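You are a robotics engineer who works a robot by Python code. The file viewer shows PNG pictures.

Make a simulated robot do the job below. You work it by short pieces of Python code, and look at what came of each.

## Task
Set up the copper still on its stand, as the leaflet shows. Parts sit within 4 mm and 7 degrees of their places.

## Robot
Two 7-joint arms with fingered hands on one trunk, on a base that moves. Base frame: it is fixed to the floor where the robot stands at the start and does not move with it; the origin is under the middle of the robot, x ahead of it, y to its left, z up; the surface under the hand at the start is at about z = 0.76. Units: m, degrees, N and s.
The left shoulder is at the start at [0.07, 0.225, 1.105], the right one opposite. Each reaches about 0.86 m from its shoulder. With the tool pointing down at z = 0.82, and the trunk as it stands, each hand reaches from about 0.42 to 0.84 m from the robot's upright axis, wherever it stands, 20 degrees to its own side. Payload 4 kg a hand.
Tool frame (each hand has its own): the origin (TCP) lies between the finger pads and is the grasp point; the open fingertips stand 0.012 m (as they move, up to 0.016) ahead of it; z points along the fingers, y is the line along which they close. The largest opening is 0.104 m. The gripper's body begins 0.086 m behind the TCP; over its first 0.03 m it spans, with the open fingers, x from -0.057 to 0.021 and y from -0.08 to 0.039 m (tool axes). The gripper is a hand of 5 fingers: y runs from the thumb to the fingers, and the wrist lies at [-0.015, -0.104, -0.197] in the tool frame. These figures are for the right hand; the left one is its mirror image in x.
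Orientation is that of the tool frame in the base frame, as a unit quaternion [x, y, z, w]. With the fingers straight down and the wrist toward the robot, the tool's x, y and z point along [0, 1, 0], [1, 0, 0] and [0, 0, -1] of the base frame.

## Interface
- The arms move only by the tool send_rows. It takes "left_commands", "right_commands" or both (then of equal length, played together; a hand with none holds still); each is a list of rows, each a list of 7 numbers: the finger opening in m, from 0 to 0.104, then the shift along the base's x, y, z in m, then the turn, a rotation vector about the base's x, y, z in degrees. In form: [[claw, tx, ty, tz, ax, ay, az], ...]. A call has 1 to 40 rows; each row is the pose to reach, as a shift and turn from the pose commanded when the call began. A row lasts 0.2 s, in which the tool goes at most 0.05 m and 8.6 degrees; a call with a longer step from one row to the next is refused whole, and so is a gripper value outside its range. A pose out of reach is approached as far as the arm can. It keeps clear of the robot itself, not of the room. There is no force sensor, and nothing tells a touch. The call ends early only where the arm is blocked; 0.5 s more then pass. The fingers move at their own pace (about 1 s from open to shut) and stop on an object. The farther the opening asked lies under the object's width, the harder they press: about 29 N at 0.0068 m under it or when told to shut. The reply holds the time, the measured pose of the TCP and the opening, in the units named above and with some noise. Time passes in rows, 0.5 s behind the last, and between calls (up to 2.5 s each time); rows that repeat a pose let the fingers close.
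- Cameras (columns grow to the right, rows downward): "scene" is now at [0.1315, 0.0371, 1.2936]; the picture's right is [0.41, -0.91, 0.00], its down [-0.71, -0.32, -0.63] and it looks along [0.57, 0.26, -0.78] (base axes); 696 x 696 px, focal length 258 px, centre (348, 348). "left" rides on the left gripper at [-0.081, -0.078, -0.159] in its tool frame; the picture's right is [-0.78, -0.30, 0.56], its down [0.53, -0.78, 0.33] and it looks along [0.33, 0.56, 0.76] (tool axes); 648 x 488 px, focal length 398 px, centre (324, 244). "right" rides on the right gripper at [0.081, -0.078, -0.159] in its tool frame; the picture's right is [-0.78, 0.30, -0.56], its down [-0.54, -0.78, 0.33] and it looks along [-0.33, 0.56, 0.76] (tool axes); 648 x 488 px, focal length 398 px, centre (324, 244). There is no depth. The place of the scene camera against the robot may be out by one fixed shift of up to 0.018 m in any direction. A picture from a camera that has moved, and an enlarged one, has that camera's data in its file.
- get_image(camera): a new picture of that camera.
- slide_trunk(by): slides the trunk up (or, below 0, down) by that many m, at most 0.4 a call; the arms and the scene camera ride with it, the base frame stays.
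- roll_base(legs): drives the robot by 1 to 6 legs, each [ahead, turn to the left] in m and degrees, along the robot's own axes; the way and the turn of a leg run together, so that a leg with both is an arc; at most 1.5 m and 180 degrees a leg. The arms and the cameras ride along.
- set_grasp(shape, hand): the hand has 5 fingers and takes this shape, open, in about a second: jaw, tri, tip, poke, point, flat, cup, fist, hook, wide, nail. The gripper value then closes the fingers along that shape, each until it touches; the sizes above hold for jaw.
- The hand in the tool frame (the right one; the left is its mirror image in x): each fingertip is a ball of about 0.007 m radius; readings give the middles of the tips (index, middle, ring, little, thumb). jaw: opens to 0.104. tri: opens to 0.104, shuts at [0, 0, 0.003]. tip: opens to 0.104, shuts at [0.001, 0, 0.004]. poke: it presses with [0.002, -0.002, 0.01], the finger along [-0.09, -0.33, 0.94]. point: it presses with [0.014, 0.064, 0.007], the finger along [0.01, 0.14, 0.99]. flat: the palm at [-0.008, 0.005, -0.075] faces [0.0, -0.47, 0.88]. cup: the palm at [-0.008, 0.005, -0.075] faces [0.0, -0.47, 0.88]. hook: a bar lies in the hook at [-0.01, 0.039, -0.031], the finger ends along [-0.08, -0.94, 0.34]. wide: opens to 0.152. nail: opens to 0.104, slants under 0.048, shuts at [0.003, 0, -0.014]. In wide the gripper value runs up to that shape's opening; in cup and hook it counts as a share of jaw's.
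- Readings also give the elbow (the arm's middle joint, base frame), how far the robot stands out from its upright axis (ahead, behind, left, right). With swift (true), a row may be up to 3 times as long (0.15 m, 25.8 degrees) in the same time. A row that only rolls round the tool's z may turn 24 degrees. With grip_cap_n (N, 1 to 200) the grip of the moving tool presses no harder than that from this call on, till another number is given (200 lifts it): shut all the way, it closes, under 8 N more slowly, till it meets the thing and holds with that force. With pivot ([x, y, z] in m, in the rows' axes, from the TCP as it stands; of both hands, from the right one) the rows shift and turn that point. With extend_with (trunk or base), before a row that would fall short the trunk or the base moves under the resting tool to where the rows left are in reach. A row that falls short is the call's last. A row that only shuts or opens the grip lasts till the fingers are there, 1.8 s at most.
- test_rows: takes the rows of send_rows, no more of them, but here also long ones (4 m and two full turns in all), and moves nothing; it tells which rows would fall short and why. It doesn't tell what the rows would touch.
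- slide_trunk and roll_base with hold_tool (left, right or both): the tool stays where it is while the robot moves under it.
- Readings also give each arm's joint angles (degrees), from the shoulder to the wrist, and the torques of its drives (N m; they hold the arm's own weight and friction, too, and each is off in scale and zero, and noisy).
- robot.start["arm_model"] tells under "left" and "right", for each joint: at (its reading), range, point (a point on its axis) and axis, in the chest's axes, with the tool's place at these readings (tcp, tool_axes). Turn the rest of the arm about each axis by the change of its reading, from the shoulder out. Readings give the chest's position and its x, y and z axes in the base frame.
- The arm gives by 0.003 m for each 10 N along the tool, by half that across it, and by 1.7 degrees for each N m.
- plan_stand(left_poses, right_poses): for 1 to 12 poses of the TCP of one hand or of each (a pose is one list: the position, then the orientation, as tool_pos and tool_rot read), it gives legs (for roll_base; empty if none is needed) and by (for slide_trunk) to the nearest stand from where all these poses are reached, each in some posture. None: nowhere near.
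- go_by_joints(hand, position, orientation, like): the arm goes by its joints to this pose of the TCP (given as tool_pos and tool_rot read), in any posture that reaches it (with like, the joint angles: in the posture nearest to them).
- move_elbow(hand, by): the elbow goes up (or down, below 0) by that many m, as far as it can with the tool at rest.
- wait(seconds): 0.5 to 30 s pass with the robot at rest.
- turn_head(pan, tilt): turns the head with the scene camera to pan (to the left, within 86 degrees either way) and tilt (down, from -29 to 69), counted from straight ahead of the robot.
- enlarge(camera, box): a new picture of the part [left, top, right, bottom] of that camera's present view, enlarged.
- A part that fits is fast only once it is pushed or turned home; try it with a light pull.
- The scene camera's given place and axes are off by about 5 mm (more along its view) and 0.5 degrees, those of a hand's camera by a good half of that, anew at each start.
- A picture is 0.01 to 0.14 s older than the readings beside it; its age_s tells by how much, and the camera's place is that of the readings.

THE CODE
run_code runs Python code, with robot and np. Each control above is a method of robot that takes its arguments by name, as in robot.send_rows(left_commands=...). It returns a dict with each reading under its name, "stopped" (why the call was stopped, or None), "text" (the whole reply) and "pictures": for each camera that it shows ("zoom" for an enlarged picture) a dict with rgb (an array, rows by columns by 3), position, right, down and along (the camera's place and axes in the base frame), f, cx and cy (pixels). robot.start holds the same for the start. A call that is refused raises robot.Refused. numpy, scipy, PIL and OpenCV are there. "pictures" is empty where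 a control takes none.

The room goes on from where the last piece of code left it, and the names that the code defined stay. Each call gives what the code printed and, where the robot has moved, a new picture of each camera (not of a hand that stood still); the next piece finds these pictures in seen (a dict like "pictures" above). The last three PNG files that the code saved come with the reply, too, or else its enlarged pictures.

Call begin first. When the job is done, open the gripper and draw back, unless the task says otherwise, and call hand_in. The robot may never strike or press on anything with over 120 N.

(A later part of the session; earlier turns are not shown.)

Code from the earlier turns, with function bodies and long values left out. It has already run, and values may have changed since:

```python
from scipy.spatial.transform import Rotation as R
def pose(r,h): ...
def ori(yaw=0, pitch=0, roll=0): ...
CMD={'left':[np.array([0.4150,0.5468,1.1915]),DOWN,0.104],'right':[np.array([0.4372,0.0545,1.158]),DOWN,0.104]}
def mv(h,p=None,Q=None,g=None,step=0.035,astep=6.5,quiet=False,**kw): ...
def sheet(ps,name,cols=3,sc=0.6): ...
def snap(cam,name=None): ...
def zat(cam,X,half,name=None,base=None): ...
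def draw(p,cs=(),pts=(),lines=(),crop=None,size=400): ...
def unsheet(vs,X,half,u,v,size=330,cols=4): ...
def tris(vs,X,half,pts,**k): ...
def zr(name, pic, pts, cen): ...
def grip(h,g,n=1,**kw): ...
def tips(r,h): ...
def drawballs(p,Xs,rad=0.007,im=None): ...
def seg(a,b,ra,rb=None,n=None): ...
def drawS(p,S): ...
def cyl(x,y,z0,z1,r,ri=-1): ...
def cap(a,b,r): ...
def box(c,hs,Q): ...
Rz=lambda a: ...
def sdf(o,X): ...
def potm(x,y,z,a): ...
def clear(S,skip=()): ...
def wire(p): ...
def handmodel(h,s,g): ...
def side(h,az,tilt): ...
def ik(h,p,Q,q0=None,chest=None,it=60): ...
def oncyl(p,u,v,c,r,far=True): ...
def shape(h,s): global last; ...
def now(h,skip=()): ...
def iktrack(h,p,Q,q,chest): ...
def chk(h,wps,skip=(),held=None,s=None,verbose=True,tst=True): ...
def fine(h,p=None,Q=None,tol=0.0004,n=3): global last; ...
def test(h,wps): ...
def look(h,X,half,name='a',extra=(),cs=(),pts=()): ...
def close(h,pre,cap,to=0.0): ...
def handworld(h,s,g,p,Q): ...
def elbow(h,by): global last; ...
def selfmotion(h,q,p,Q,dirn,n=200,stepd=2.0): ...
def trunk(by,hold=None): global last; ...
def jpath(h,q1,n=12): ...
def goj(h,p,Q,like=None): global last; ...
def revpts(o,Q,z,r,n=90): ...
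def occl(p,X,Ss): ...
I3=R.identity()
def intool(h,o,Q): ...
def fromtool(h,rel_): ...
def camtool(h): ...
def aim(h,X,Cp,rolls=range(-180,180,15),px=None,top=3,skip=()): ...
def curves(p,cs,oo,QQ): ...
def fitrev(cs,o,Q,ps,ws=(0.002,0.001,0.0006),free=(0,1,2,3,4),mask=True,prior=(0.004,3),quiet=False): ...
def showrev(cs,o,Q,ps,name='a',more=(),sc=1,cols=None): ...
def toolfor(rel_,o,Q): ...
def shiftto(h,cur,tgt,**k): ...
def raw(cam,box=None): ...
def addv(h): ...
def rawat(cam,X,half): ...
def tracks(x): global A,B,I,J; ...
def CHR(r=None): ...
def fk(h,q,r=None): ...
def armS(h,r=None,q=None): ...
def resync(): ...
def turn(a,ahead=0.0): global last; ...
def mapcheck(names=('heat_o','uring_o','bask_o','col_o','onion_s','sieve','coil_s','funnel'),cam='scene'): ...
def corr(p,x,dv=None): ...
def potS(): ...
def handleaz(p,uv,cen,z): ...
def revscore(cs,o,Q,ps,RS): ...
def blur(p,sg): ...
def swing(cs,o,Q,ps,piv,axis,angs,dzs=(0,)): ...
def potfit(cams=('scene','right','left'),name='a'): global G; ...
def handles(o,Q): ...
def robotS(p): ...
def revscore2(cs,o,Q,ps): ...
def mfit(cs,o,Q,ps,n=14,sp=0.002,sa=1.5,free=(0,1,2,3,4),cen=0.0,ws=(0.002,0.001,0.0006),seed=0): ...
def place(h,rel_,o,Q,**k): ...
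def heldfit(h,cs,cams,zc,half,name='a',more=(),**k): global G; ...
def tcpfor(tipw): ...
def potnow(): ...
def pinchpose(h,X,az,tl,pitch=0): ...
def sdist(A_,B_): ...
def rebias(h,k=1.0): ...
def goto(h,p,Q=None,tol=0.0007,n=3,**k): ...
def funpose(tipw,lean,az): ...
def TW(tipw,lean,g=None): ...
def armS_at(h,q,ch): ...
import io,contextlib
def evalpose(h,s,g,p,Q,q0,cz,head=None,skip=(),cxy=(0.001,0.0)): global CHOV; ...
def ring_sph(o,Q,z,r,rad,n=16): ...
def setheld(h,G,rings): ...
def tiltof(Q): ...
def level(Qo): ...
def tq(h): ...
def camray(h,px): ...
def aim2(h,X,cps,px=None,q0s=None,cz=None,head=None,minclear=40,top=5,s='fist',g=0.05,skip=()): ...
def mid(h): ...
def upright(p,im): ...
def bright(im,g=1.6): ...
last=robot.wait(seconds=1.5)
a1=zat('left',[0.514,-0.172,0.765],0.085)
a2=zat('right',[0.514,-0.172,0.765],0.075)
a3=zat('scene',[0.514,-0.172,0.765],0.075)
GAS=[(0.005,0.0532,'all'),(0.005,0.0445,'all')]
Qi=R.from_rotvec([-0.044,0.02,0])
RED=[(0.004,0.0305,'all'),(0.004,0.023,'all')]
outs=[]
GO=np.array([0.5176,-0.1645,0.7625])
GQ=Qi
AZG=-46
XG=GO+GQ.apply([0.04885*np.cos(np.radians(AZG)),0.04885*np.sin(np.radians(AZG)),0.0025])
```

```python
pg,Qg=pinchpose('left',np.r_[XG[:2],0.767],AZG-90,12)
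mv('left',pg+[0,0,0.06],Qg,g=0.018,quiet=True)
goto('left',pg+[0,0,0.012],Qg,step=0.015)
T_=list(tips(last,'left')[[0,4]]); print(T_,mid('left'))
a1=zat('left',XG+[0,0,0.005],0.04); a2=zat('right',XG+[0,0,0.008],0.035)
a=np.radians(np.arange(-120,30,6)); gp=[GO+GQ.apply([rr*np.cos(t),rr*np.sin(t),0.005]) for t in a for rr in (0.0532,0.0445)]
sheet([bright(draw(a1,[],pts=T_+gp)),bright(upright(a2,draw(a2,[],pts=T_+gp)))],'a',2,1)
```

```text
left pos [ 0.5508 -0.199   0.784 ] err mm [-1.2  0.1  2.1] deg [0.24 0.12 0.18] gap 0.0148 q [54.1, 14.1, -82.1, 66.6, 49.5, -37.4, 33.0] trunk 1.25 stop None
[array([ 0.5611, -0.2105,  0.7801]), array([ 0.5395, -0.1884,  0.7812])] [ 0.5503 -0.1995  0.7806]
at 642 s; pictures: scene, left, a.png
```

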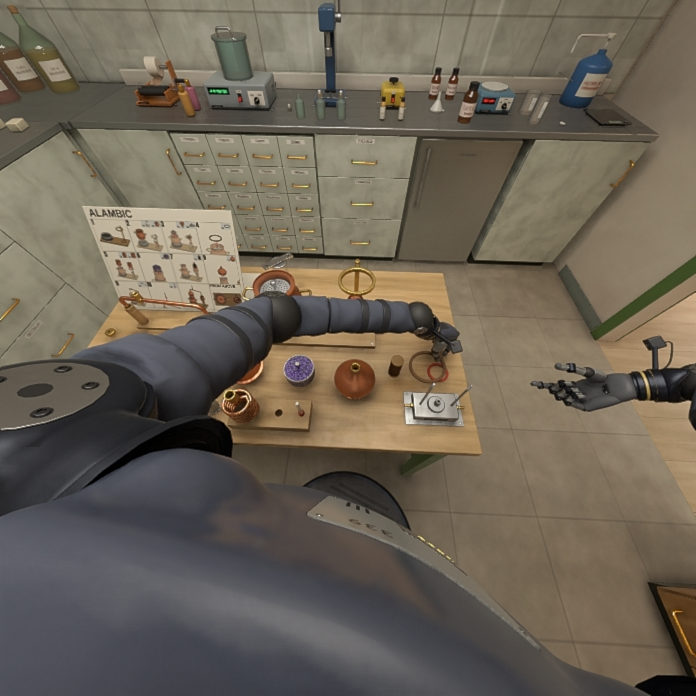

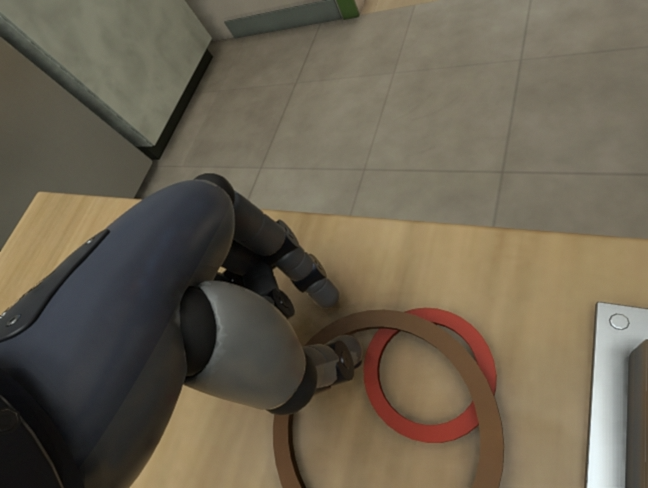

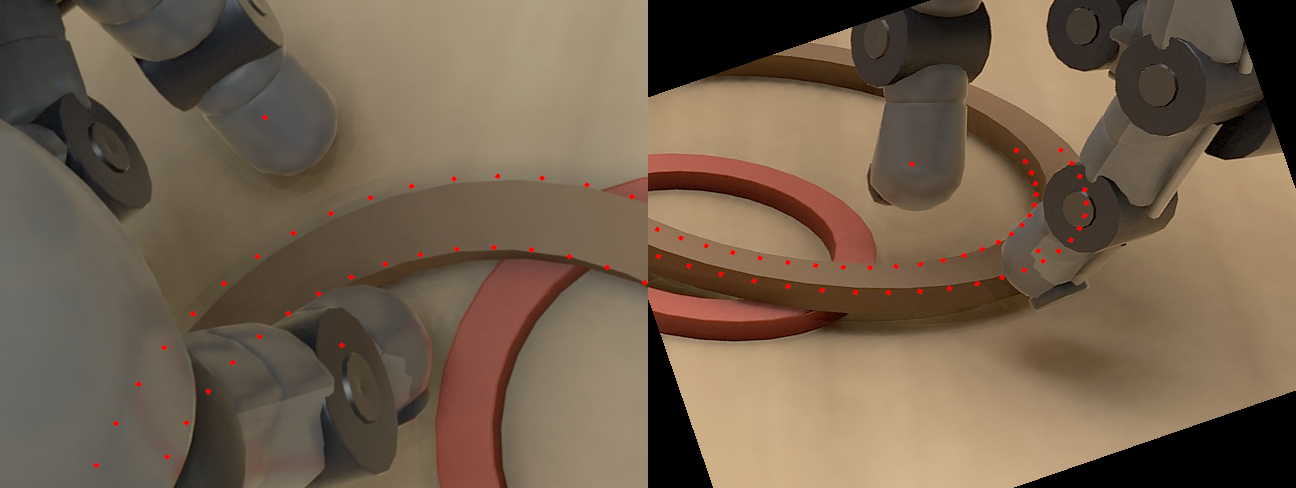

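```python
for z in [0.004,0.001,-0.001]:
    mv('left',pg+[0,0,z],Qg,step=0.004); print(z,mid('left'),np.round(tq('left'),1),last['left_fingertips'][0],last['left_fingertips'][4])
a1=zat('right',XG+[0,0,0.004],0.035)
close('left',0.012,8)
print(mid('left'),tips(last,'left')[[0,4]],np.round(tq('left'),1))
a2=zat('right',XG+[0,0,0.004],0.035); a3=zat('left',XG+[0,0,0.004],0.035)
sheet([bright(upright(a1,a1['rgb'])),bright(upright(a2,a2['rgb'])),bright(a3['rgb'])],'a',3,0.8)
```

```text
left pos [ 0.5521 -0.1982  0.7751] err mm [0.1 0.9 1.2] deg [0.24 0.12 0.18] gap 0.0149 q [53.6, 13.6, -82.2, 65.1, 49.9, -36.5, 32.0] trunk 1.25 stop None
0.004 [ 0.5508 -0.1982  0.7719] [15.1 -1.4  6.1  2.7 -0.1  0.7 -0. ] [0.0002, 0.0154, 0.0039] [-0.0006, -0.0172, 0.0027]
left pos [ 0.5525 -0.1984  0.7748] err mm [0.5 0.7 3.9] deg [ 0.17 -0.03  0.19] gap 0.0163 q [53.6, 13.4, -82.2, 64.6, 50.2, -36.2, 31.6] trunk 1.2502 stop None
0.001 [ 0.5512 -0.1984  0.7716] [12.6 -2.3  4.4  1.9 -0.1  0.3 -0.1] [0.0002, 0.0154, 0.0039] [-0.0006, -0.0172, 0.0027]
left pos [ 0.5524 -0.1992  0.7751] err mm [ 0.4 -0.1  6.2] deg [0.24 0.12 0.18] gap 0.0163 q [53.6, 13.3, -82.2, 64.3, 50.5, -36.2, 31.3] trunk 1.2502 stop None
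-0.001 [ 0.5511 -0.1992  0.7719] [11.3 -1.8  3.1  1.3 -0.2  0.1 -0.1] [0.0002, 0.0154, 0.0039] [-0.0006, -0.0172, 0.0027]
left pos [ 0.5521 -0.1992  0.7717] err mm [ 0.1 -0.1  2.8] deg [-0.08 -0.02  0.17] gap 0.0081 q [53.3, 13.2, -82.3, 64.0, 50.0, -35.7, 31.5] trunk 1.2501 stop None
[[-0.0016, 0.0045, 0.0037], [0.0072, -0.0051, -0.0539], [0.0238, -0.0056, -0.0623], [0.0358, -0.0069, -0.0679], [-0.0009, -0.0092, 0.0013]]
[ 0.5492 -0.1987  0.7695] [[ 0.5536 -0.2041  0.7684]
 [ 0.5449 -0.1934  0.7706]] [13.9 -1.1  5.   2.2 -0.2  0.4 -0. ]
at 647 s; pictures: scene, left, a.png
```

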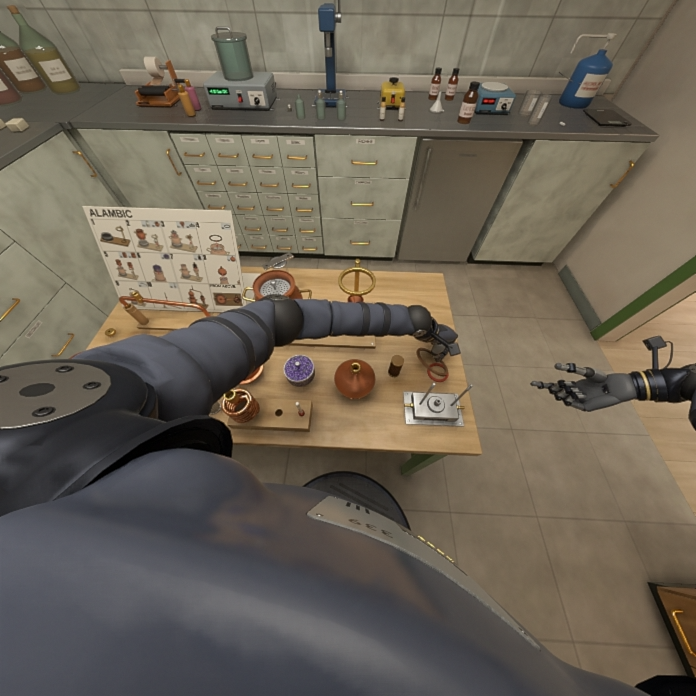

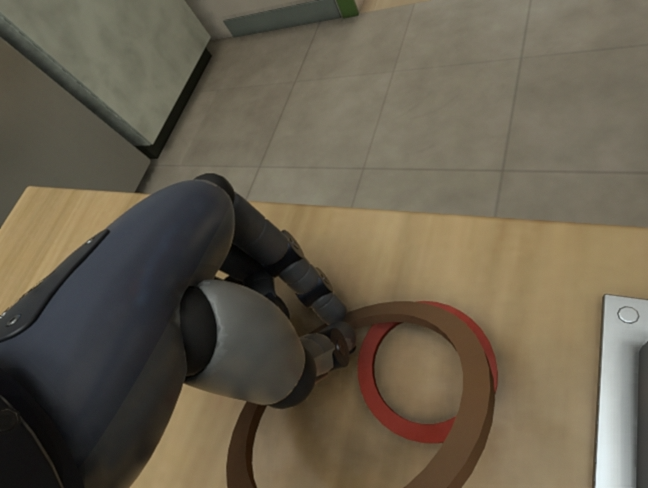

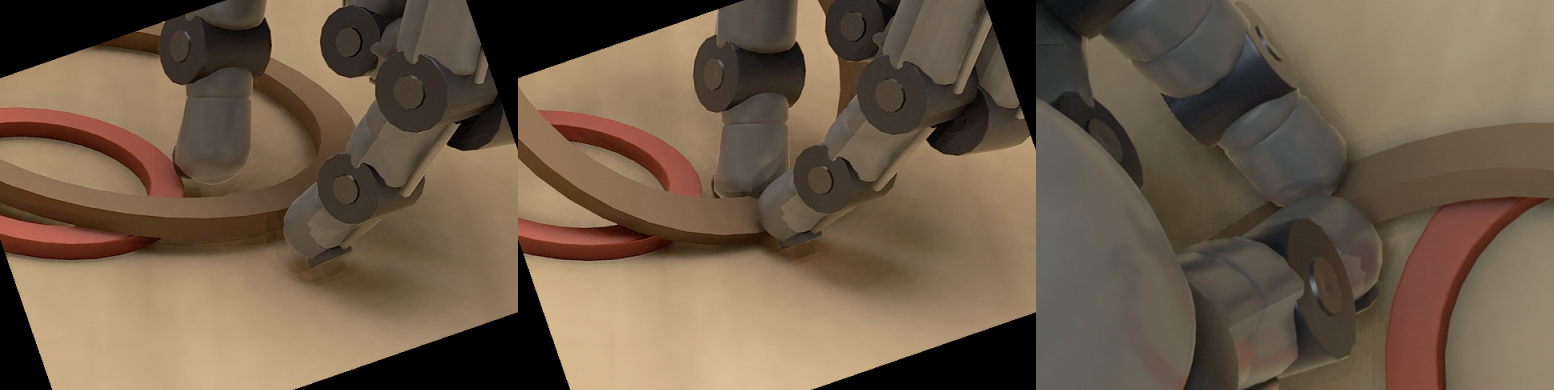

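```python
grip('left',0.0,n=5,grip_cap_n=1)
mv('left',CMD['left'][0]+[0,0,0.002],Qg,quiet=True)
for g_ in (0.009,0.013,0.017):
    grip('left',g_,n=1); print(last['left_finger_gap'])
mv('left',CMD['left'][0]+[0,0,0.03],Qg,step=0.01,quiet=True)
mv('left',CMD['left'][0]+[0.03,0.035,0.03],Qg,step=0.02)
def gasmeas(o0,r0,cams=('left','right','scene')):
    outs=[];res=[]
    for c in cams:
        p=zat(c,o0+[0,-0.005,0.003],0.08)
        with contextlib.redirect_stdout(io.StringIO()):
            r_=mfit(GAS,np.array(o0),Qi,[p],free=(0,1),sp=0.004,n=30)
            r2=mfit(RED,np.array(r0),I3,[p],free=(0,1),sp=0.003,n=20)
        print(c,r_[0],r2[0]); res.append((r_[0],r2[0]))
        cs=[[*(r2[0]+[0,0,0.004]),0.0298],[*(r2[0]+[0,0,0.004]),0.023]]
        a=np.radians(np.arange(0,360,10)); pts=[r_[0]+Qi.apply([rr*np.cos(t),rr*np.sin(t),0.005]) for t in a for rr in (0.0532,0.0445)]
        outs.append(bright(draw(p,cs,pts=pts),1.3))
    sheet(outs,'a',3,0.8); return res
RED=[(0.004,0.0298,'all'),(0.004,0.023,'all')]
res=gasmeas(GO,np.array([0.504,-0.195,0.76]))
```

```text
0.0104
0.0143
0.0184
left pos [ 0.5813 -0.1646  0.8302] err mm [-0.7 -0.5 -0.7] deg [0.24 0.11 0.13] gap 0.0152 q [58.6, 20.9, -80.7, 72.5, 56.9, -40.9, 28.5] trunk 1.2496 stop None
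left [ 0.5108 -0.1677  0.7625] [ 0.5033 -0.1944  0.76  ]
right [ 0.5136 -0.1646  0.7625] [ 0.5069 -0.1982  0.76  ]
scene [ 0.5122 -0.1691  0.7625] [ 0.5051 -0.1956  0.76  ]
at 654 s; pictures: scene, left, a.png
```

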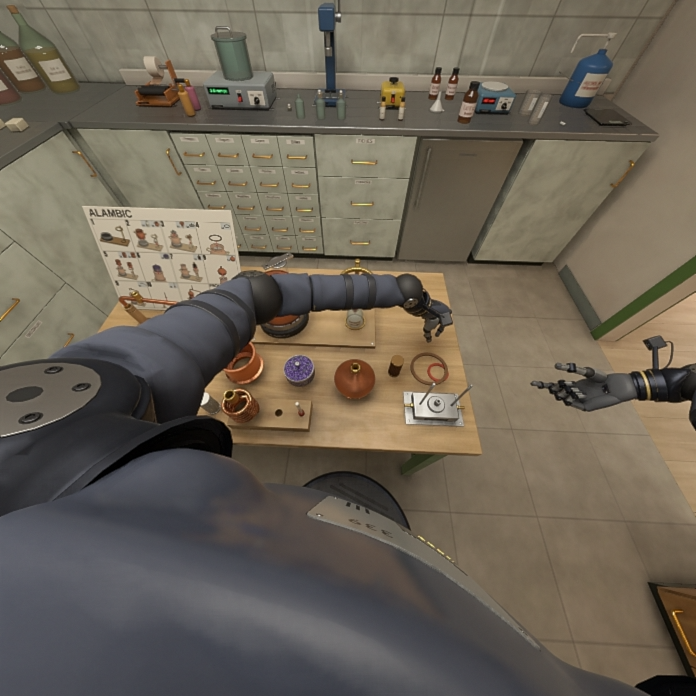

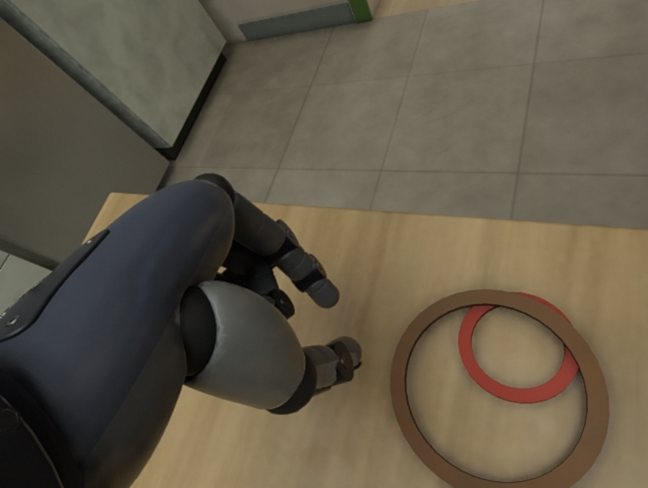

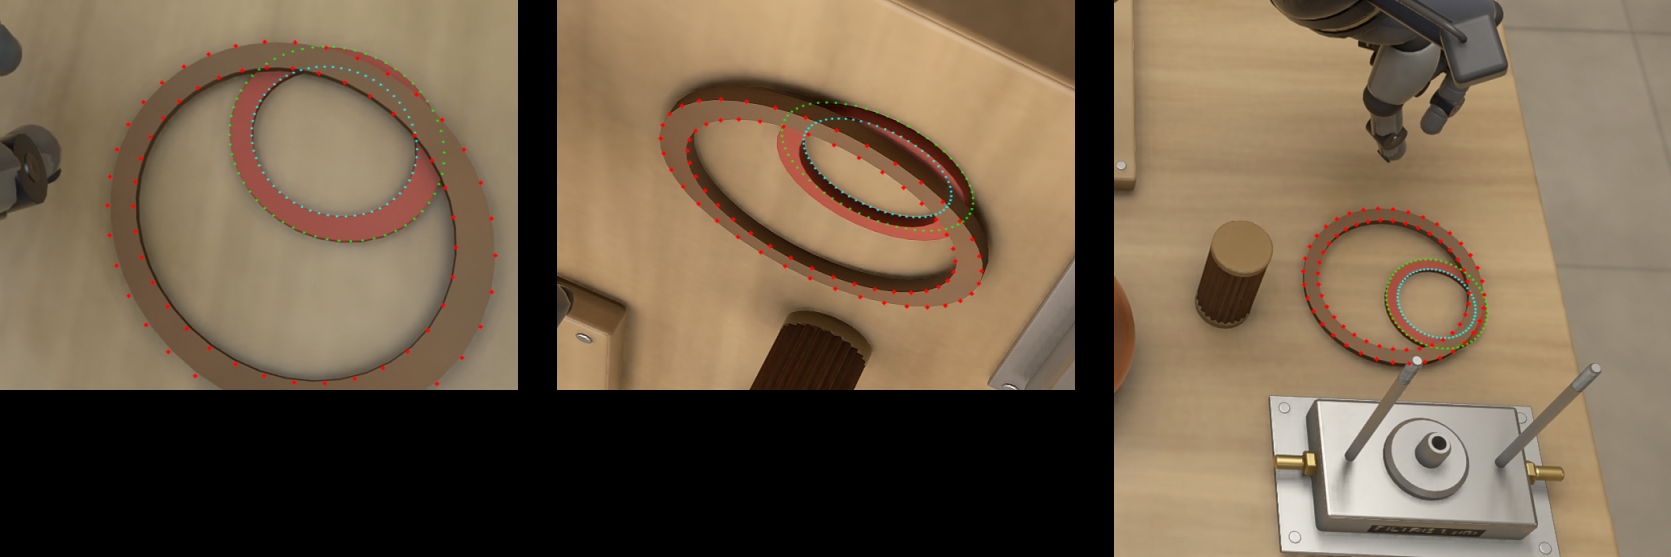

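```python
GO=np.array([0.5115,-0.1685,0.7625]); GQ=R.from_rotvec([-0.045,0.013,0])
AZG=-12
XG=GO+GQ.apply([0.04885*np.cos(np.radians(AZG)),0.04885*np.sin(np.radians(AZG)),0.0025]); print(XG)
pg,Qg=pinchpose('left',np.r_[XG[:2],0.768],AZG-90,8)
chk('left',[(pg+[0,0,0.04],Qg,0.016),(pg,Qg,0.016),(pg+[0.026,0,0],Qg,0.016),(pg+[0.026,-0.028,0],Qg,0.016)],skip=['table'])
for yaw in [-75,-90,-105]:
    q,err,mg,chd,ca,el=evalpose('left','wide',0.12,[0.5375,-0.1965,0.768],ori(yaw,0),last['left_joint angles'],1.25,skip=['table'])
    print(yaw,round(err,4),np.round(q),round(mg),chd[:2],ca[:2],np.round(el,2))
```

```text
[ 0.5593 -0.1785  0.7648]
[ 0.559 -0.178  0.811] hand [(63, 'fixture'), (72, 'brown'), (80, 'uring')] arm [(68, 'fixture')] held [] ik 0.0 [ 51  13 -78  78  18 -65  78]
[ 0.559 -0.178  0.771] hand [(36, 'fixture'), (48, 'brown'), (116, 'board')] arm [(42, 'fixture')] held [] ik 0.0 [ 48  11 -79  72  16 -60  79]
[ 0.585 -0.178  0.771] hand [(48, 'fixture'), (51, 'brown'), (117, 'board')] arm [(53, 'fixture')] held [] ik 0.0 [ 50  10 -78  66  18 -56  76]
[ 0.585 -0.206  0.771] hand [(59, 'fixture'), (63, 'brown'), (132, 'board')] arm [(57, 'fixture')] held [] ik 0.0 [ 51   5 -78  60  18 -55  76]
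every row is in reach
-75 0.0 [ 51.  11. -76.  62.  62. -40. -14.] 34 [(14, 'fixture'), (43, 'brown')] [(75, 'uring'), (90, 'brown')] [0.39 0.17 1.05]
-90 0.0 [ 52.   9. -72.  54.  78. -46. -43.] 32 [(38, 'fixture'), (52, 'brown')] [(63, 'uring'), (95, 'onion')] [0.39 0.16 1.05]
-105 0.0 [ 53.   3. -68.  43.  86. -56. -68.] 26 [(57, 'fixture'), (66, 'brown')] [(58, 'uring'), (104, 'onion')] [0.39 0.13 1.06]
at 654 s; pictures: scene
```

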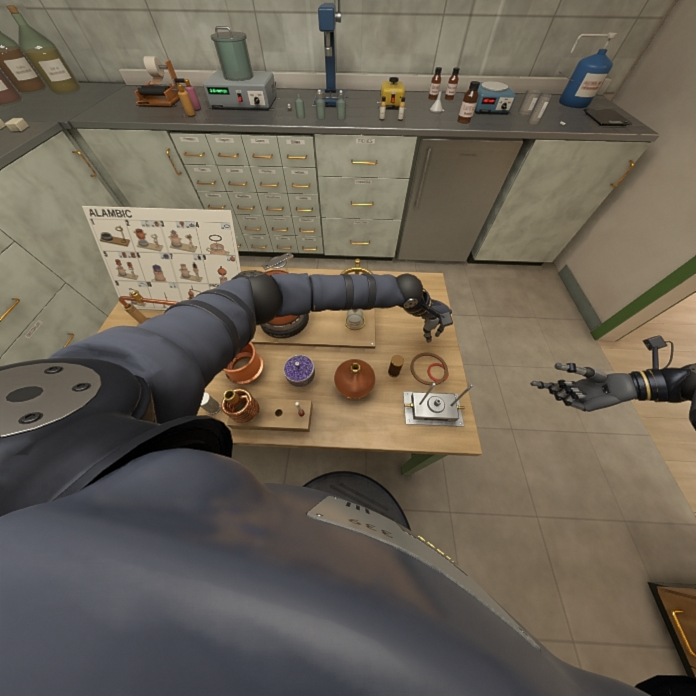

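```python
mv('left',pg+[0,0,0.04],Qg,g=0.016,quiet=True)
goto('left',pg+[0,0,0.010],Qg,step=0.015)
def descend(h,p,Q,zs,thr=0.0022):
    for z in zs:
        mv(h,np.array(p)+[0,0,z],Q,step=0.004,quiet=True)
        e=pose(last,h)[0]-(np.array(p)+[0,0,z])
        print('dz',z,'err',np.round(e*1000,1),'tq',np.round(tq(h),1),'mid',mid(h))
        if e[2]>thr: return z
    return None
zc=descend('left',pg,Qg,[0.005,0.002,0.0,-0.002,-0.004])
a1=zat('right',XG+[0,0,0.004],0.035); a3=zat('left',XG+[0,0,0.004],0.035)
sheet([bright(upright(a1,a1['rgb'])),bright(a3['rgb'])],'a',2,1)
```

```text
left pos [ 0.5587 -0.1787  0.78  ] err mm [-0.7 -0.6 -1. ] deg [0.1  0.05 0.03] gap 0.0152 q [49.0, 11.3, -78.6, 73.3, 16.5, -61.3, 79.0] trunk 1.2489 stop None
dz 0.005 err [1.2 0.4 0.7] tq [14.8 -2.3  6.5  3.6 -0.7  0.4  0. ] mid [ 0.5598 -0.1772  0.7733]
dz 0.002 err [-0.1 -0.1  0.1] tq [15.  -3.6  6.4  3.4 -0.7  0.4  0. ] mid [ 0.5585 -0.1777  0.7697]
dz 0.0 err [ 0.8 -1.2  0.9] tq [14.  -3.1  5.9  2.7 -0.4  0.4 -0. ] mid [ 0.5594 -0.1788  0.7685]
dz -0.002 err [ 0.7 -0.9  2.5] tq [13.  -1.7  5.3  2.8 -0.4  0.2 -0. ] mid [ 0.5594 -0.1796  0.769 ]
at 661 s; pictures: scene, left, a.png
```

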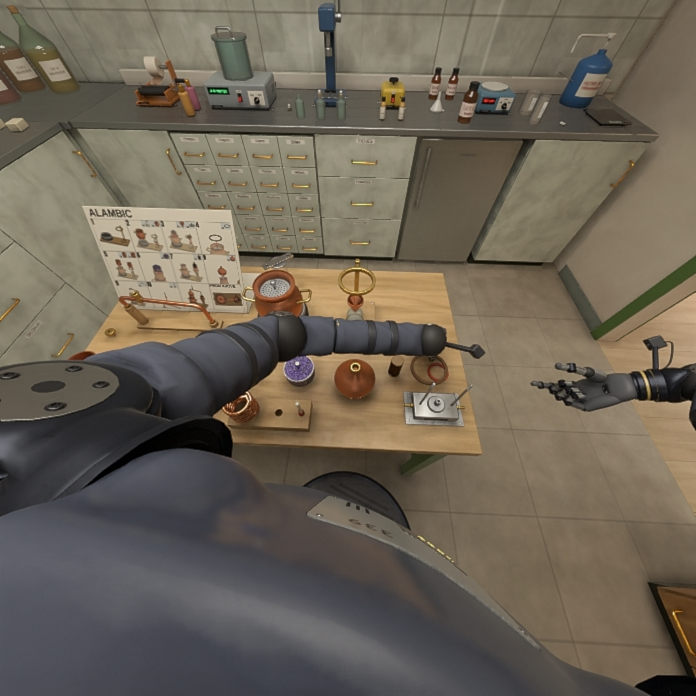

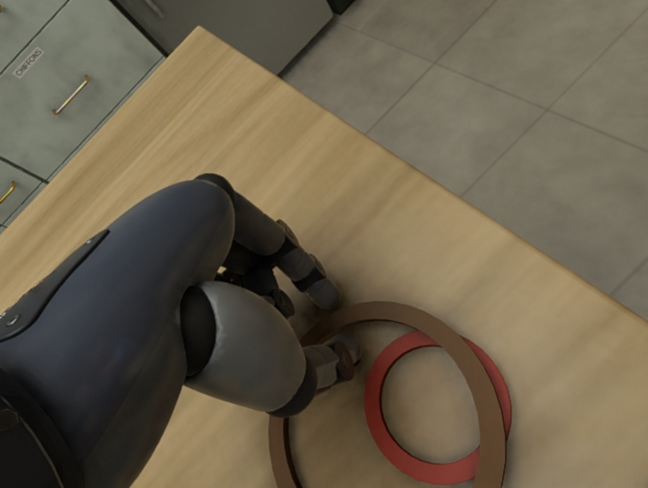

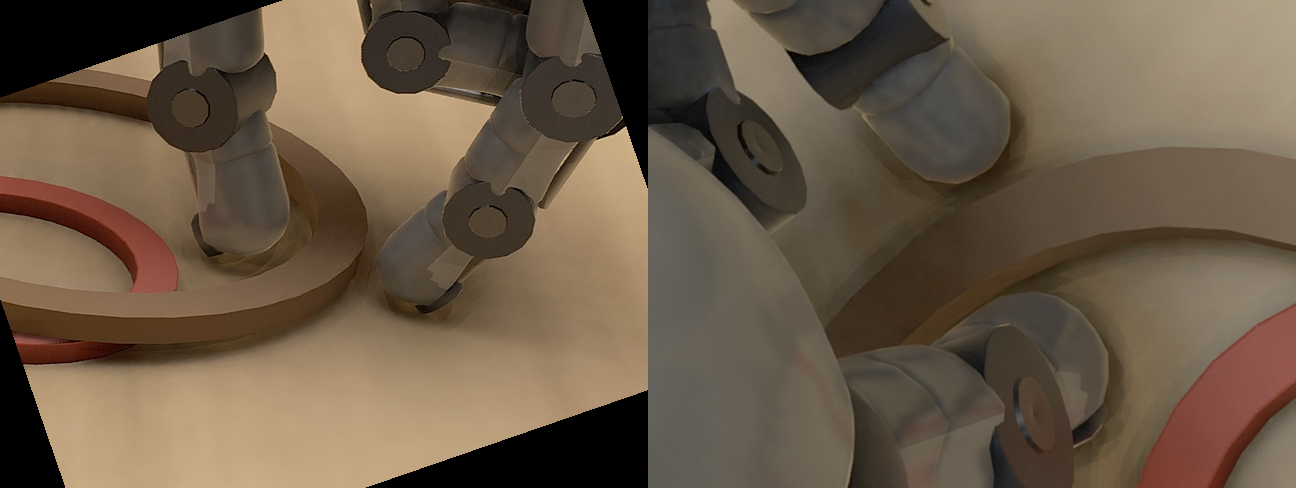

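```python
mv('left',pg+[0,0,0.0015],Qg,quiet=True)
grip('left',0.0,n=2,grip_cap_n=2); print(last['left_finger_gap'],mid('left'))
mv('left',pg+[0.022,-0.004,0.0015],Qg,step=0.005)
mv('left',pg+[0.026,-0.028,0.0015],Qg,step=0.005)
a1=zat('right',[0.54,-0.195,0.77],0.08); a3=zat('left',[0.54,-0.195,0.77],0.08)
print(last['left_finger_gap'],mid('left'))
sheet([bright(upright(a1,a1['rgb'])),bright(a3['rgb'])],'a',2,1)
```

```text
0.0 [ 0.5608 -0.1793  0.7711]
left pos [ 0.5821 -0.1817  0.7745] err mm [0.7 0.4 2. ] deg [0.1  0.05 0.03] gap 0.0 q [49.8, 9.2, -77.6, 66.5, 17.9, -57.2, 76.1] trunk 1.2489 stop None
left pos [ 0.5853 -0.2059  0.774 ] err mm [-0.1  0.2  1.5] deg [0.1  0.05 0.03] gap 0.0 q [51.5, 4.8, -78.6, 60.4, 18.9, -55.8, 76.0] trunk 1.2486 stop None
0.0 [ 0.5844 -0.207   0.7708]
at 667 s; pictures: scene, left, a.png
```

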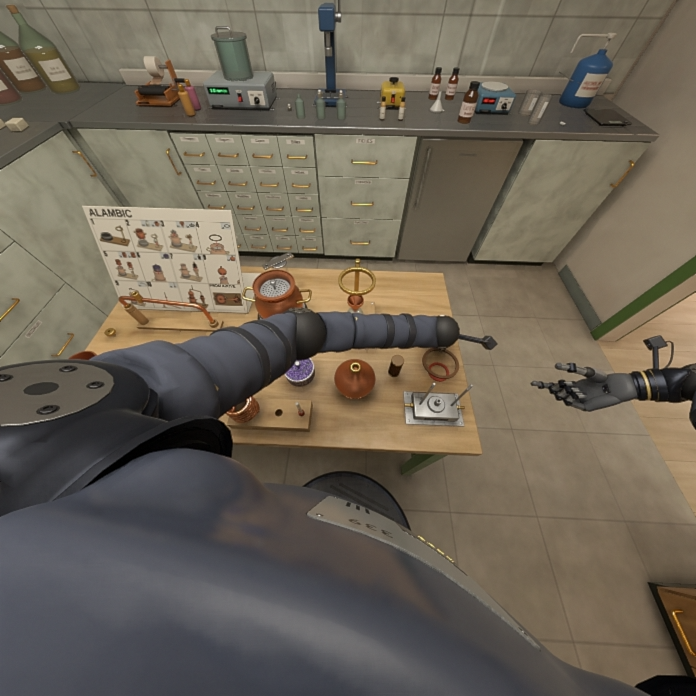

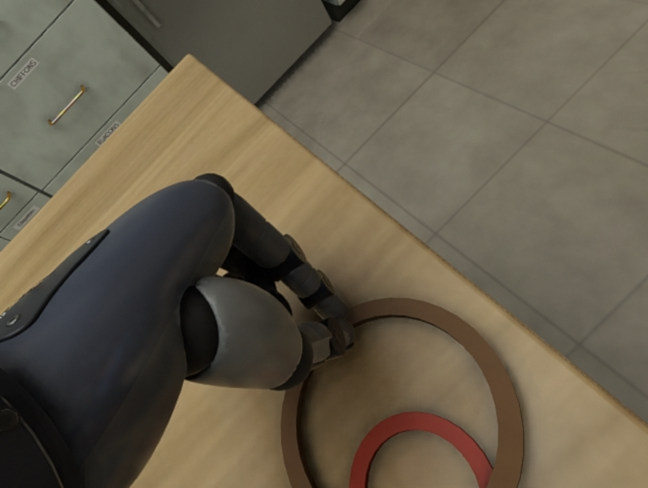

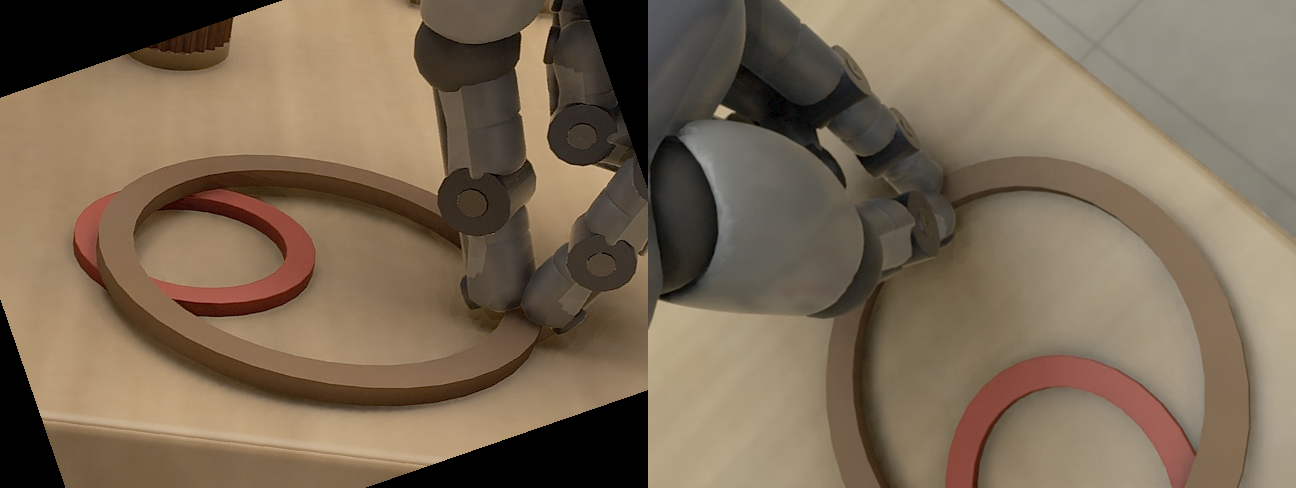

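```python
grip('left',0.016,n=1)
mv('left',CMD['left'][0]+[0,0,0.03],Qg,step=0.01,quiet=True)
chk('left',[([0.585,-0.17,0.86],ori(-50,0),0.016),([0.575,-0.17,0.86],ori(-95,0),0.016)])
mv('left',[0.585,-0.17,0.86],ori(-50,0),quiet=True)
mv('left',[0.575,-0.19,0.86],ori(-95,0))
shape('left','wide'); grip('left',0.118)
print(last['left_fingertips'],last['left_finger_gap'])
Qi=R.from_rotvec([0.012,0.045,0])
res=gasmeas(np.array([0.535,-0.205,0.7625]),np.array([0.504,-0.195,0.76]))
```

```text
[ 0.585 -0.17   0.86 ] hand [(39, 'table'), (77, 'fixture'), (96, 'brown')] arm [(86, 'fixture')] held [] ik 0.0 [ 63  19 -83  78  47 -49  32]
[ 0.575 -0.17   0.86 ] hand [(89, 'table'), (89, 'uring'), (96, 'brown')] arm [(79, 'uring')] held [] ik 0.0 [ 65  16 -80  60  94 -52 -46]
every row is in reach
left pos [ 0.575  -0.1913  0.8612] err mm [ 0.  -1.3  1.2] deg [-0.11  0.   -0.27] gap 0.0167 q [64.5, 11.5, -78.0, 55.8, 92.1, -53.1, -47.0] trunk 1.2509 stop None
[[-0.0058, 0.0648, -0.0014], [0.0115, 0.0659, -0.0002], [0.0272, 0.0678, -0.0039], [0.043, 0.0631, -0.024], [0.0005, -0.0674, -0.0027]] 0.1163
left [ 0.536  -0.2016  0.7625] [ 0.5061 -0.1965  0.76  ]
right [ 0.5383 -0.1979  0.7625] [ 0.5083 -0.1923  0.76  ]
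scene [ 0.5368 -0.2022  0.7625] [ 0.5069 -0.1969  0.76  ]
at 677 s; pictures: scene, left, a.png
```

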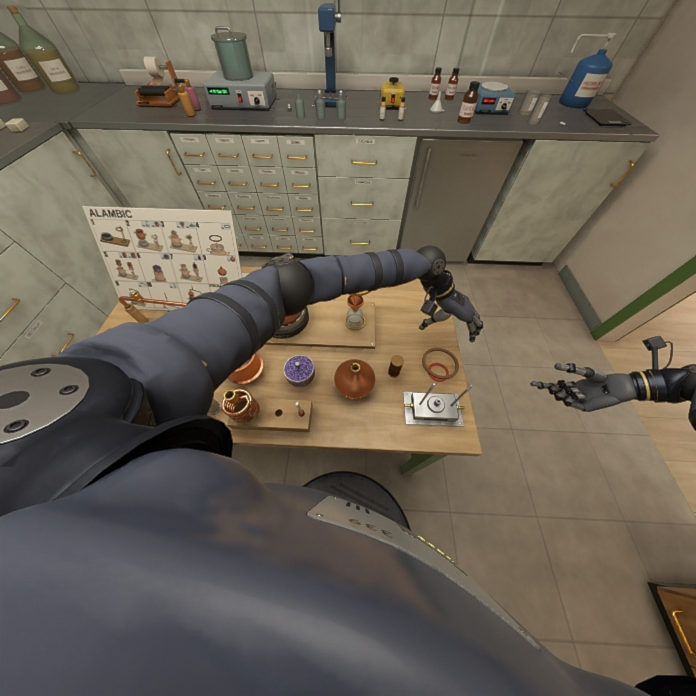

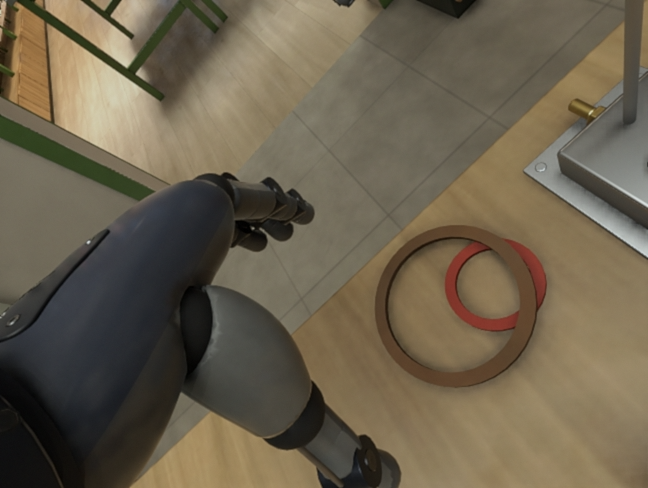

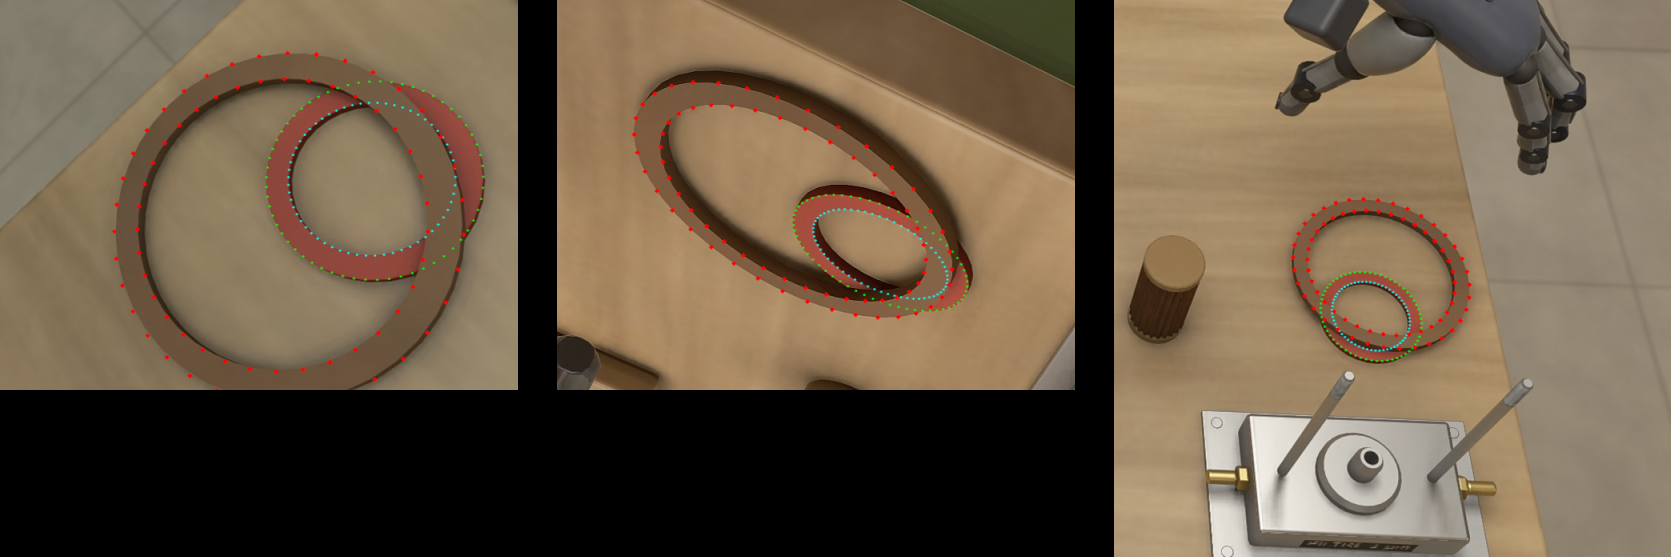

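```python
GO=np.array([0.5363,-0.2018,0.7625]); GQ=R.from_rotvec([0.008,0.046,0])
grip('left',0.114)
print(last['left_fingertips'],last['left_finger_gap'])
Qw=ori(-100,1.0)
pw=np.r_[GO[:2],0.767]-Qw.apply([0.0025,-0.001,-0.0005])
chk('left',[(pw+[0,0,0.03],Qw,0.114),(pw,Qw,0.114)],skip=['table'])
mv('left',pw+[0,0,0.04],Qw,quiet=True)
goto('left',pw+[0,0,0.012],Qw,step=0.012)
T_=tips(last,'left'); print(T_, np.linalg.norm(T_[:,:2]-GO[:2],axis=1))
a1=zat('right',[0.536,-0.202,0.77],0.085); a3=snap('left')
a=np.radians(np.arange(0,360,10)); gp=[GO+GQ.apply([rr*np.cos(t),rr*np.sin(t),0.005]) for t in a for rr in (0.0532,)]
sheet([bright(upright(a1,draw(a1,[],pts=list(T_)+gp))),bright(draw(a3,[],pts=list(T_)+gp))],'a',2,1)
```

```text
[[-0.0058, 0.0648, -0.0014], [0.0115, 0.0659, -0.0002], [0.0276, 0.0655, -0.003], [0.0435, 0.0603, -0.0221], [0.0006, -0.0626, -0.0013]] 0.1174
[ 0.534 -0.202  0.797] hand [(60, 'fixture'), (63, 'brown'), (88, 'uring')] arm [(66, 'uring')] held [] ik 0.0 [ 58   9 -79  53  92 -49 -55]
[ 0.534 -0.202  0.767] hand [(53, 'fixture'), (63, 'brown'), (83, 'uring')] arm [(60, 'uring')] held [] ik 0.0 [ 55   6 -78  46  94 -48 -61]
every row is in reach
left pos [ 0.5326 -0.2014  0.7777] err mm [-1.1  1.  -0.8] deg [-0.17 -0.19  0.02] gap 0.1185 q [56.4, 7.5, -79.2, 50.4, 92.8, -47.6, -57.2] trunk 1.2506 stop None
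[[ 0.5151 -0.2646  0.7803]
 [ 0.5325 -0.2683  0.7792]
 [ 0.5484 -0.2706  0.7821]
 [ 0.565  -0.2679  0.8011]
 [ 0.544  -0.1398  0.7778]] [0.0663 0.0666 0.0699 0.072  0.0624]
at 682 s; pictures: scene, left, a.png
```

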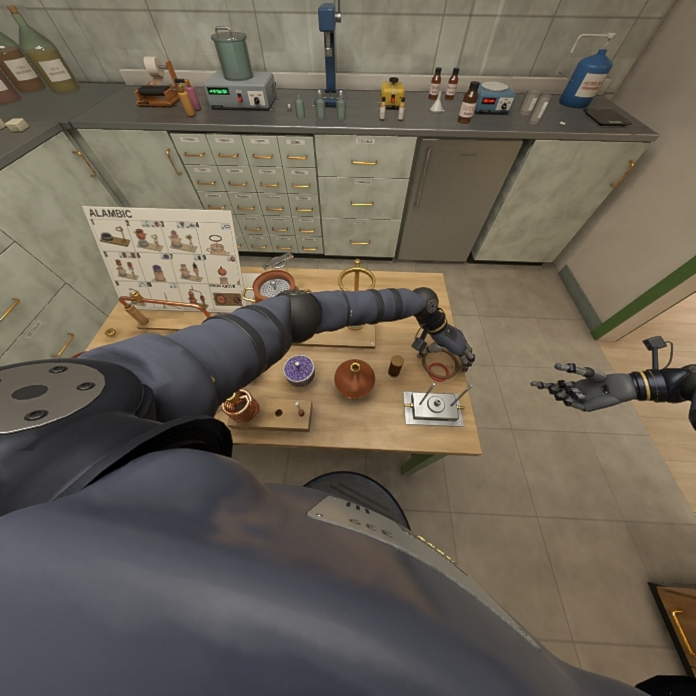

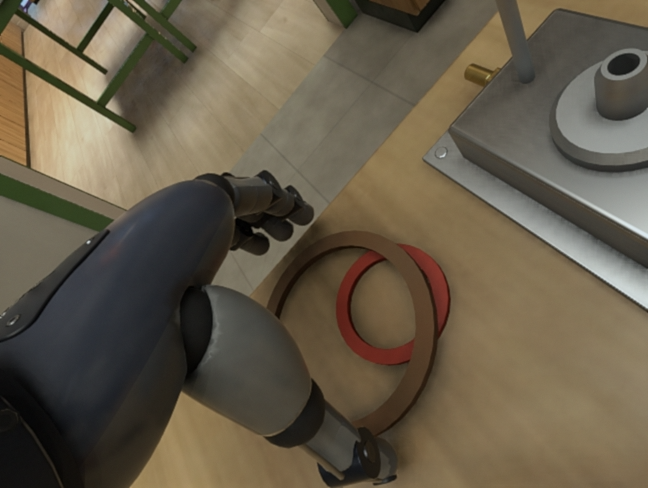

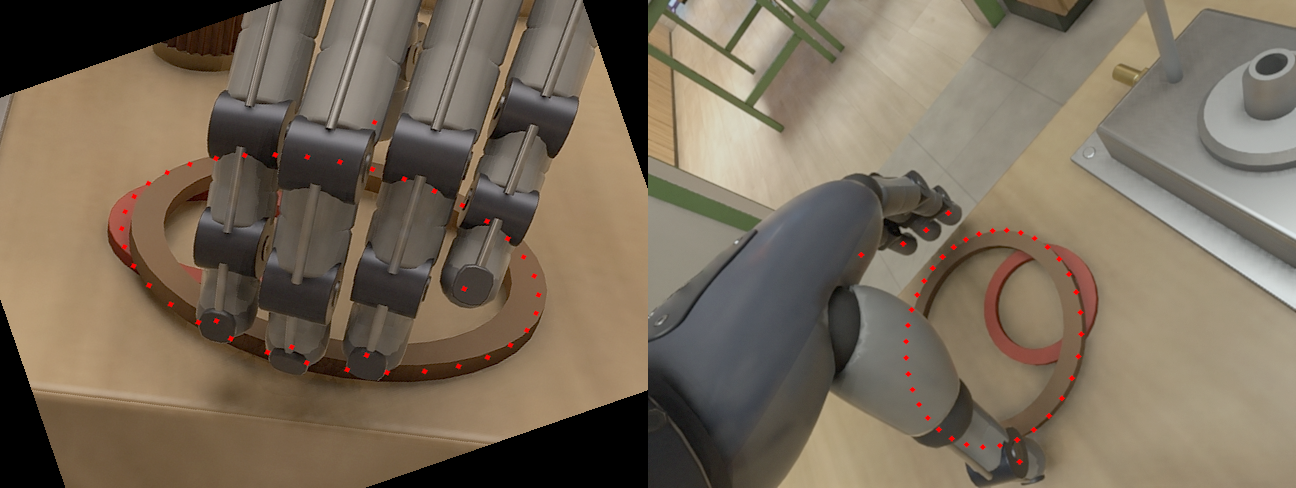

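```python
Qw=ori(-100,0.3)
pw=np.r_[GO[:2],0.767]-Qw.apply([0.0025,0.001,-0.0005])
goto('left',pw+[0,0,0.006],Qw,step=0.006)
zc=descend('left',pw,Qw,[0.003,0.001,-0.001,-0.0025],thr=0.002)
T_=tips(last,'left'); print(T_, np.linalg.norm(T_[:,:2]-GO[:2],axis=1))
a1=zat('right',[0.536,-0.202,0.77],0.085); a3=snap('left')
sheet([bright(upright(a1,draw(a1,[],pts=[]))),bright(draw(a3,[],pts=list(T_)))],'a',2,1)
```

```text
left pos [ 0.534  -0.1998  0.7724] err mm [-0.   0.6 -0.1] deg [-0.05 -0.02  0.13] gap 0.1185 q [56.2, 6.6, -78.8, 48.3, 92.9, -48.0, -58.6] trunk 1.2506 stop None
dz 0.003 err [-0.1 -0.5  0.1] tq [16.9 -3.4  6.3  2.9  0.5  0.6 -0. ] mid [ 0.5309 -0.2017  0.7709]
dz 0.001 err [ 0.1 -0.2  0.4] tq [16.7 -3.6  6.1  2.6  0.5  0.5 -0. ] mid [ 0.5311 -0.2014  0.7692]
dz -0.001 err [ 1.1 -1.4  1.4] tq [15.3 -3.4  5.3  2.3  0.4  0.5 -0. ] mid [ 0.5321 -0.2026  0.7682]
dz -0.0025 err [ 1.  -1.3  2.6] tq [13.7 -2.3  4.3  1.7  0.1  0.2 -0.1] mid [ 0.532  -0.2025  0.7679]
[[ 0.5176 -0.2649  0.7684]
 [ 0.535  -0.2686  0.7673]
 [ 0.551  -0.2709  0.7702]
 [ 0.5675 -0.2684  0.7893]
 [ 0.5463 -0.1401  0.7674]] [0.0659 0.0668 0.0707 0.0735 0.0625]
at 688 s; pictures: scene, left, a.png
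```

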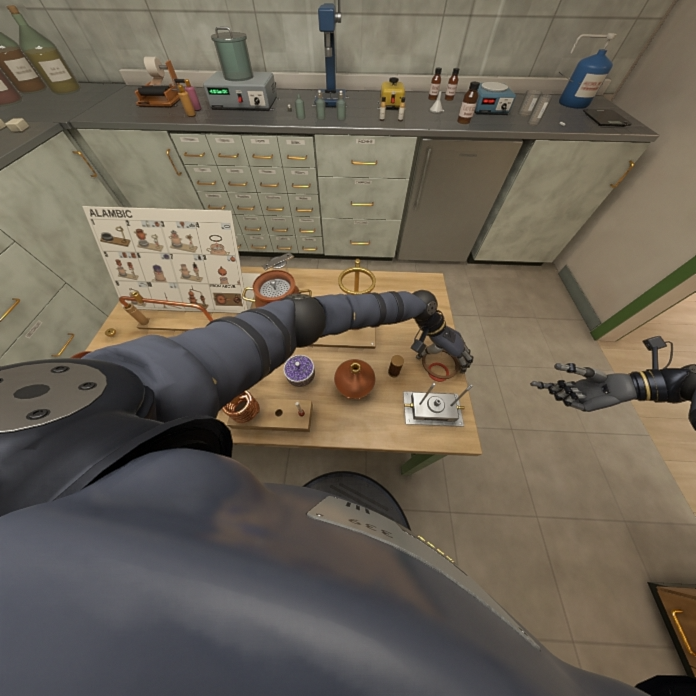

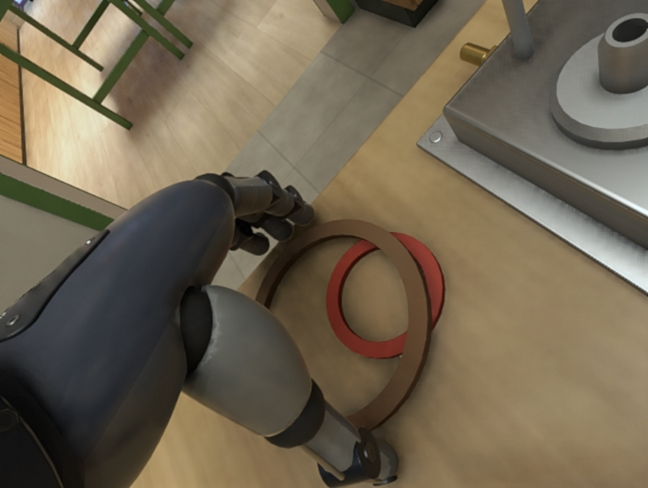

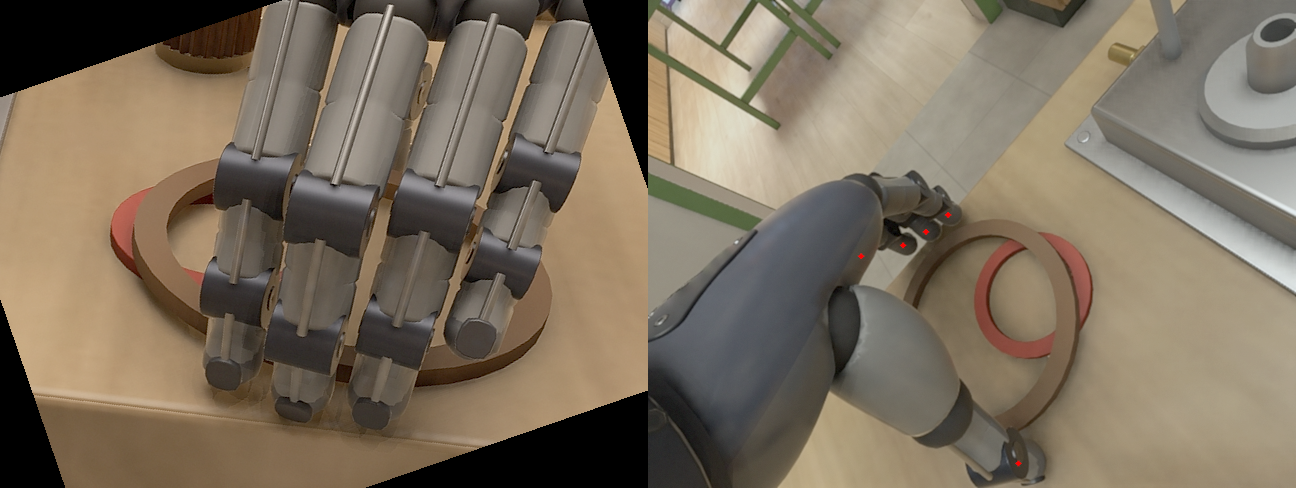

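```python
mv('left',pw+[0,0.0005,0.0005],Qw,quiet=True)
grip('left',0.106,n=2,grip_cap_n=5); print(last['left_finger_gap'],last['left_fingertips'])
grip('left',0.097,n=3,grip_cap_n=5); print(last['left_finger_gap'],last['left_fingertips'])
T_=tips(last,'left'); print(T_, np.linalg.norm(T_[:,:2]-GO[:2],axis=1))
a0=zat('right',[0.536,-0.202,0.77],0.085)
mv('left',CMD['left'][0]+[0,0.004,0.014],Qw,step=0.005)
print(last['left_finger_gap'],last['left_fingertips'])
a1=zat('right',[0.536,-0.202,0.775],0.085); a3=snap('left')
sheet([bright(upright(a0,a0['rgb'])),bright(upright(a1,a1['rgb'])),bright(a3['rgb'])],'a',3,0.8)
```

```text
0.1155 [[-0.0056, 0.0631, -0.0011], [0.0114, 0.0635, 0.0013], [0.027, 0.0613, -0.0003], [0.0424, 0.0588, -0.0203], [0.0002, -0.0588, 0.0013]]
0.1007 [[-0.0063, 0.0589, 0.0037], [0.0105, 0.06, 0.003], [0.0277, 0.0578, 0.0007], [0.0439, 0.055, -0.017], [0.0, -0.0565, 0.0032]]
[[ 0.5176 -0.2582  0.7668]
 [ 0.5339 -0.2622  0.7676]
 [ 0.5513 -0.263   0.7699]
 [ 0.5677 -0.2629  0.7876]
 [ 0.5438 -0.1457  0.7665]] [0.0595 0.0605 0.063  0.0687 0.0566]
left pos [ 0.5349 -0.1956  0.7805] err mm [ 0.9  0.3 -0.5] deg [-0.05 -0.02  0.02] gap 0.099 q [56.6, 8.4, -78.8, 51.6, 91.8, -48.6, -56.3] trunk 1.2508 stop None
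0.099 [[-0.0059, 0.0578, 0.0034], [0.0111, 0.0595, 0.0041], [0.0274, 0.0537, -0.0005], [0.043, 0.051, -0.0157], [0.0, -0.0565, 0.0032]]
at 692 s; pictures: scene, left, a.png
```

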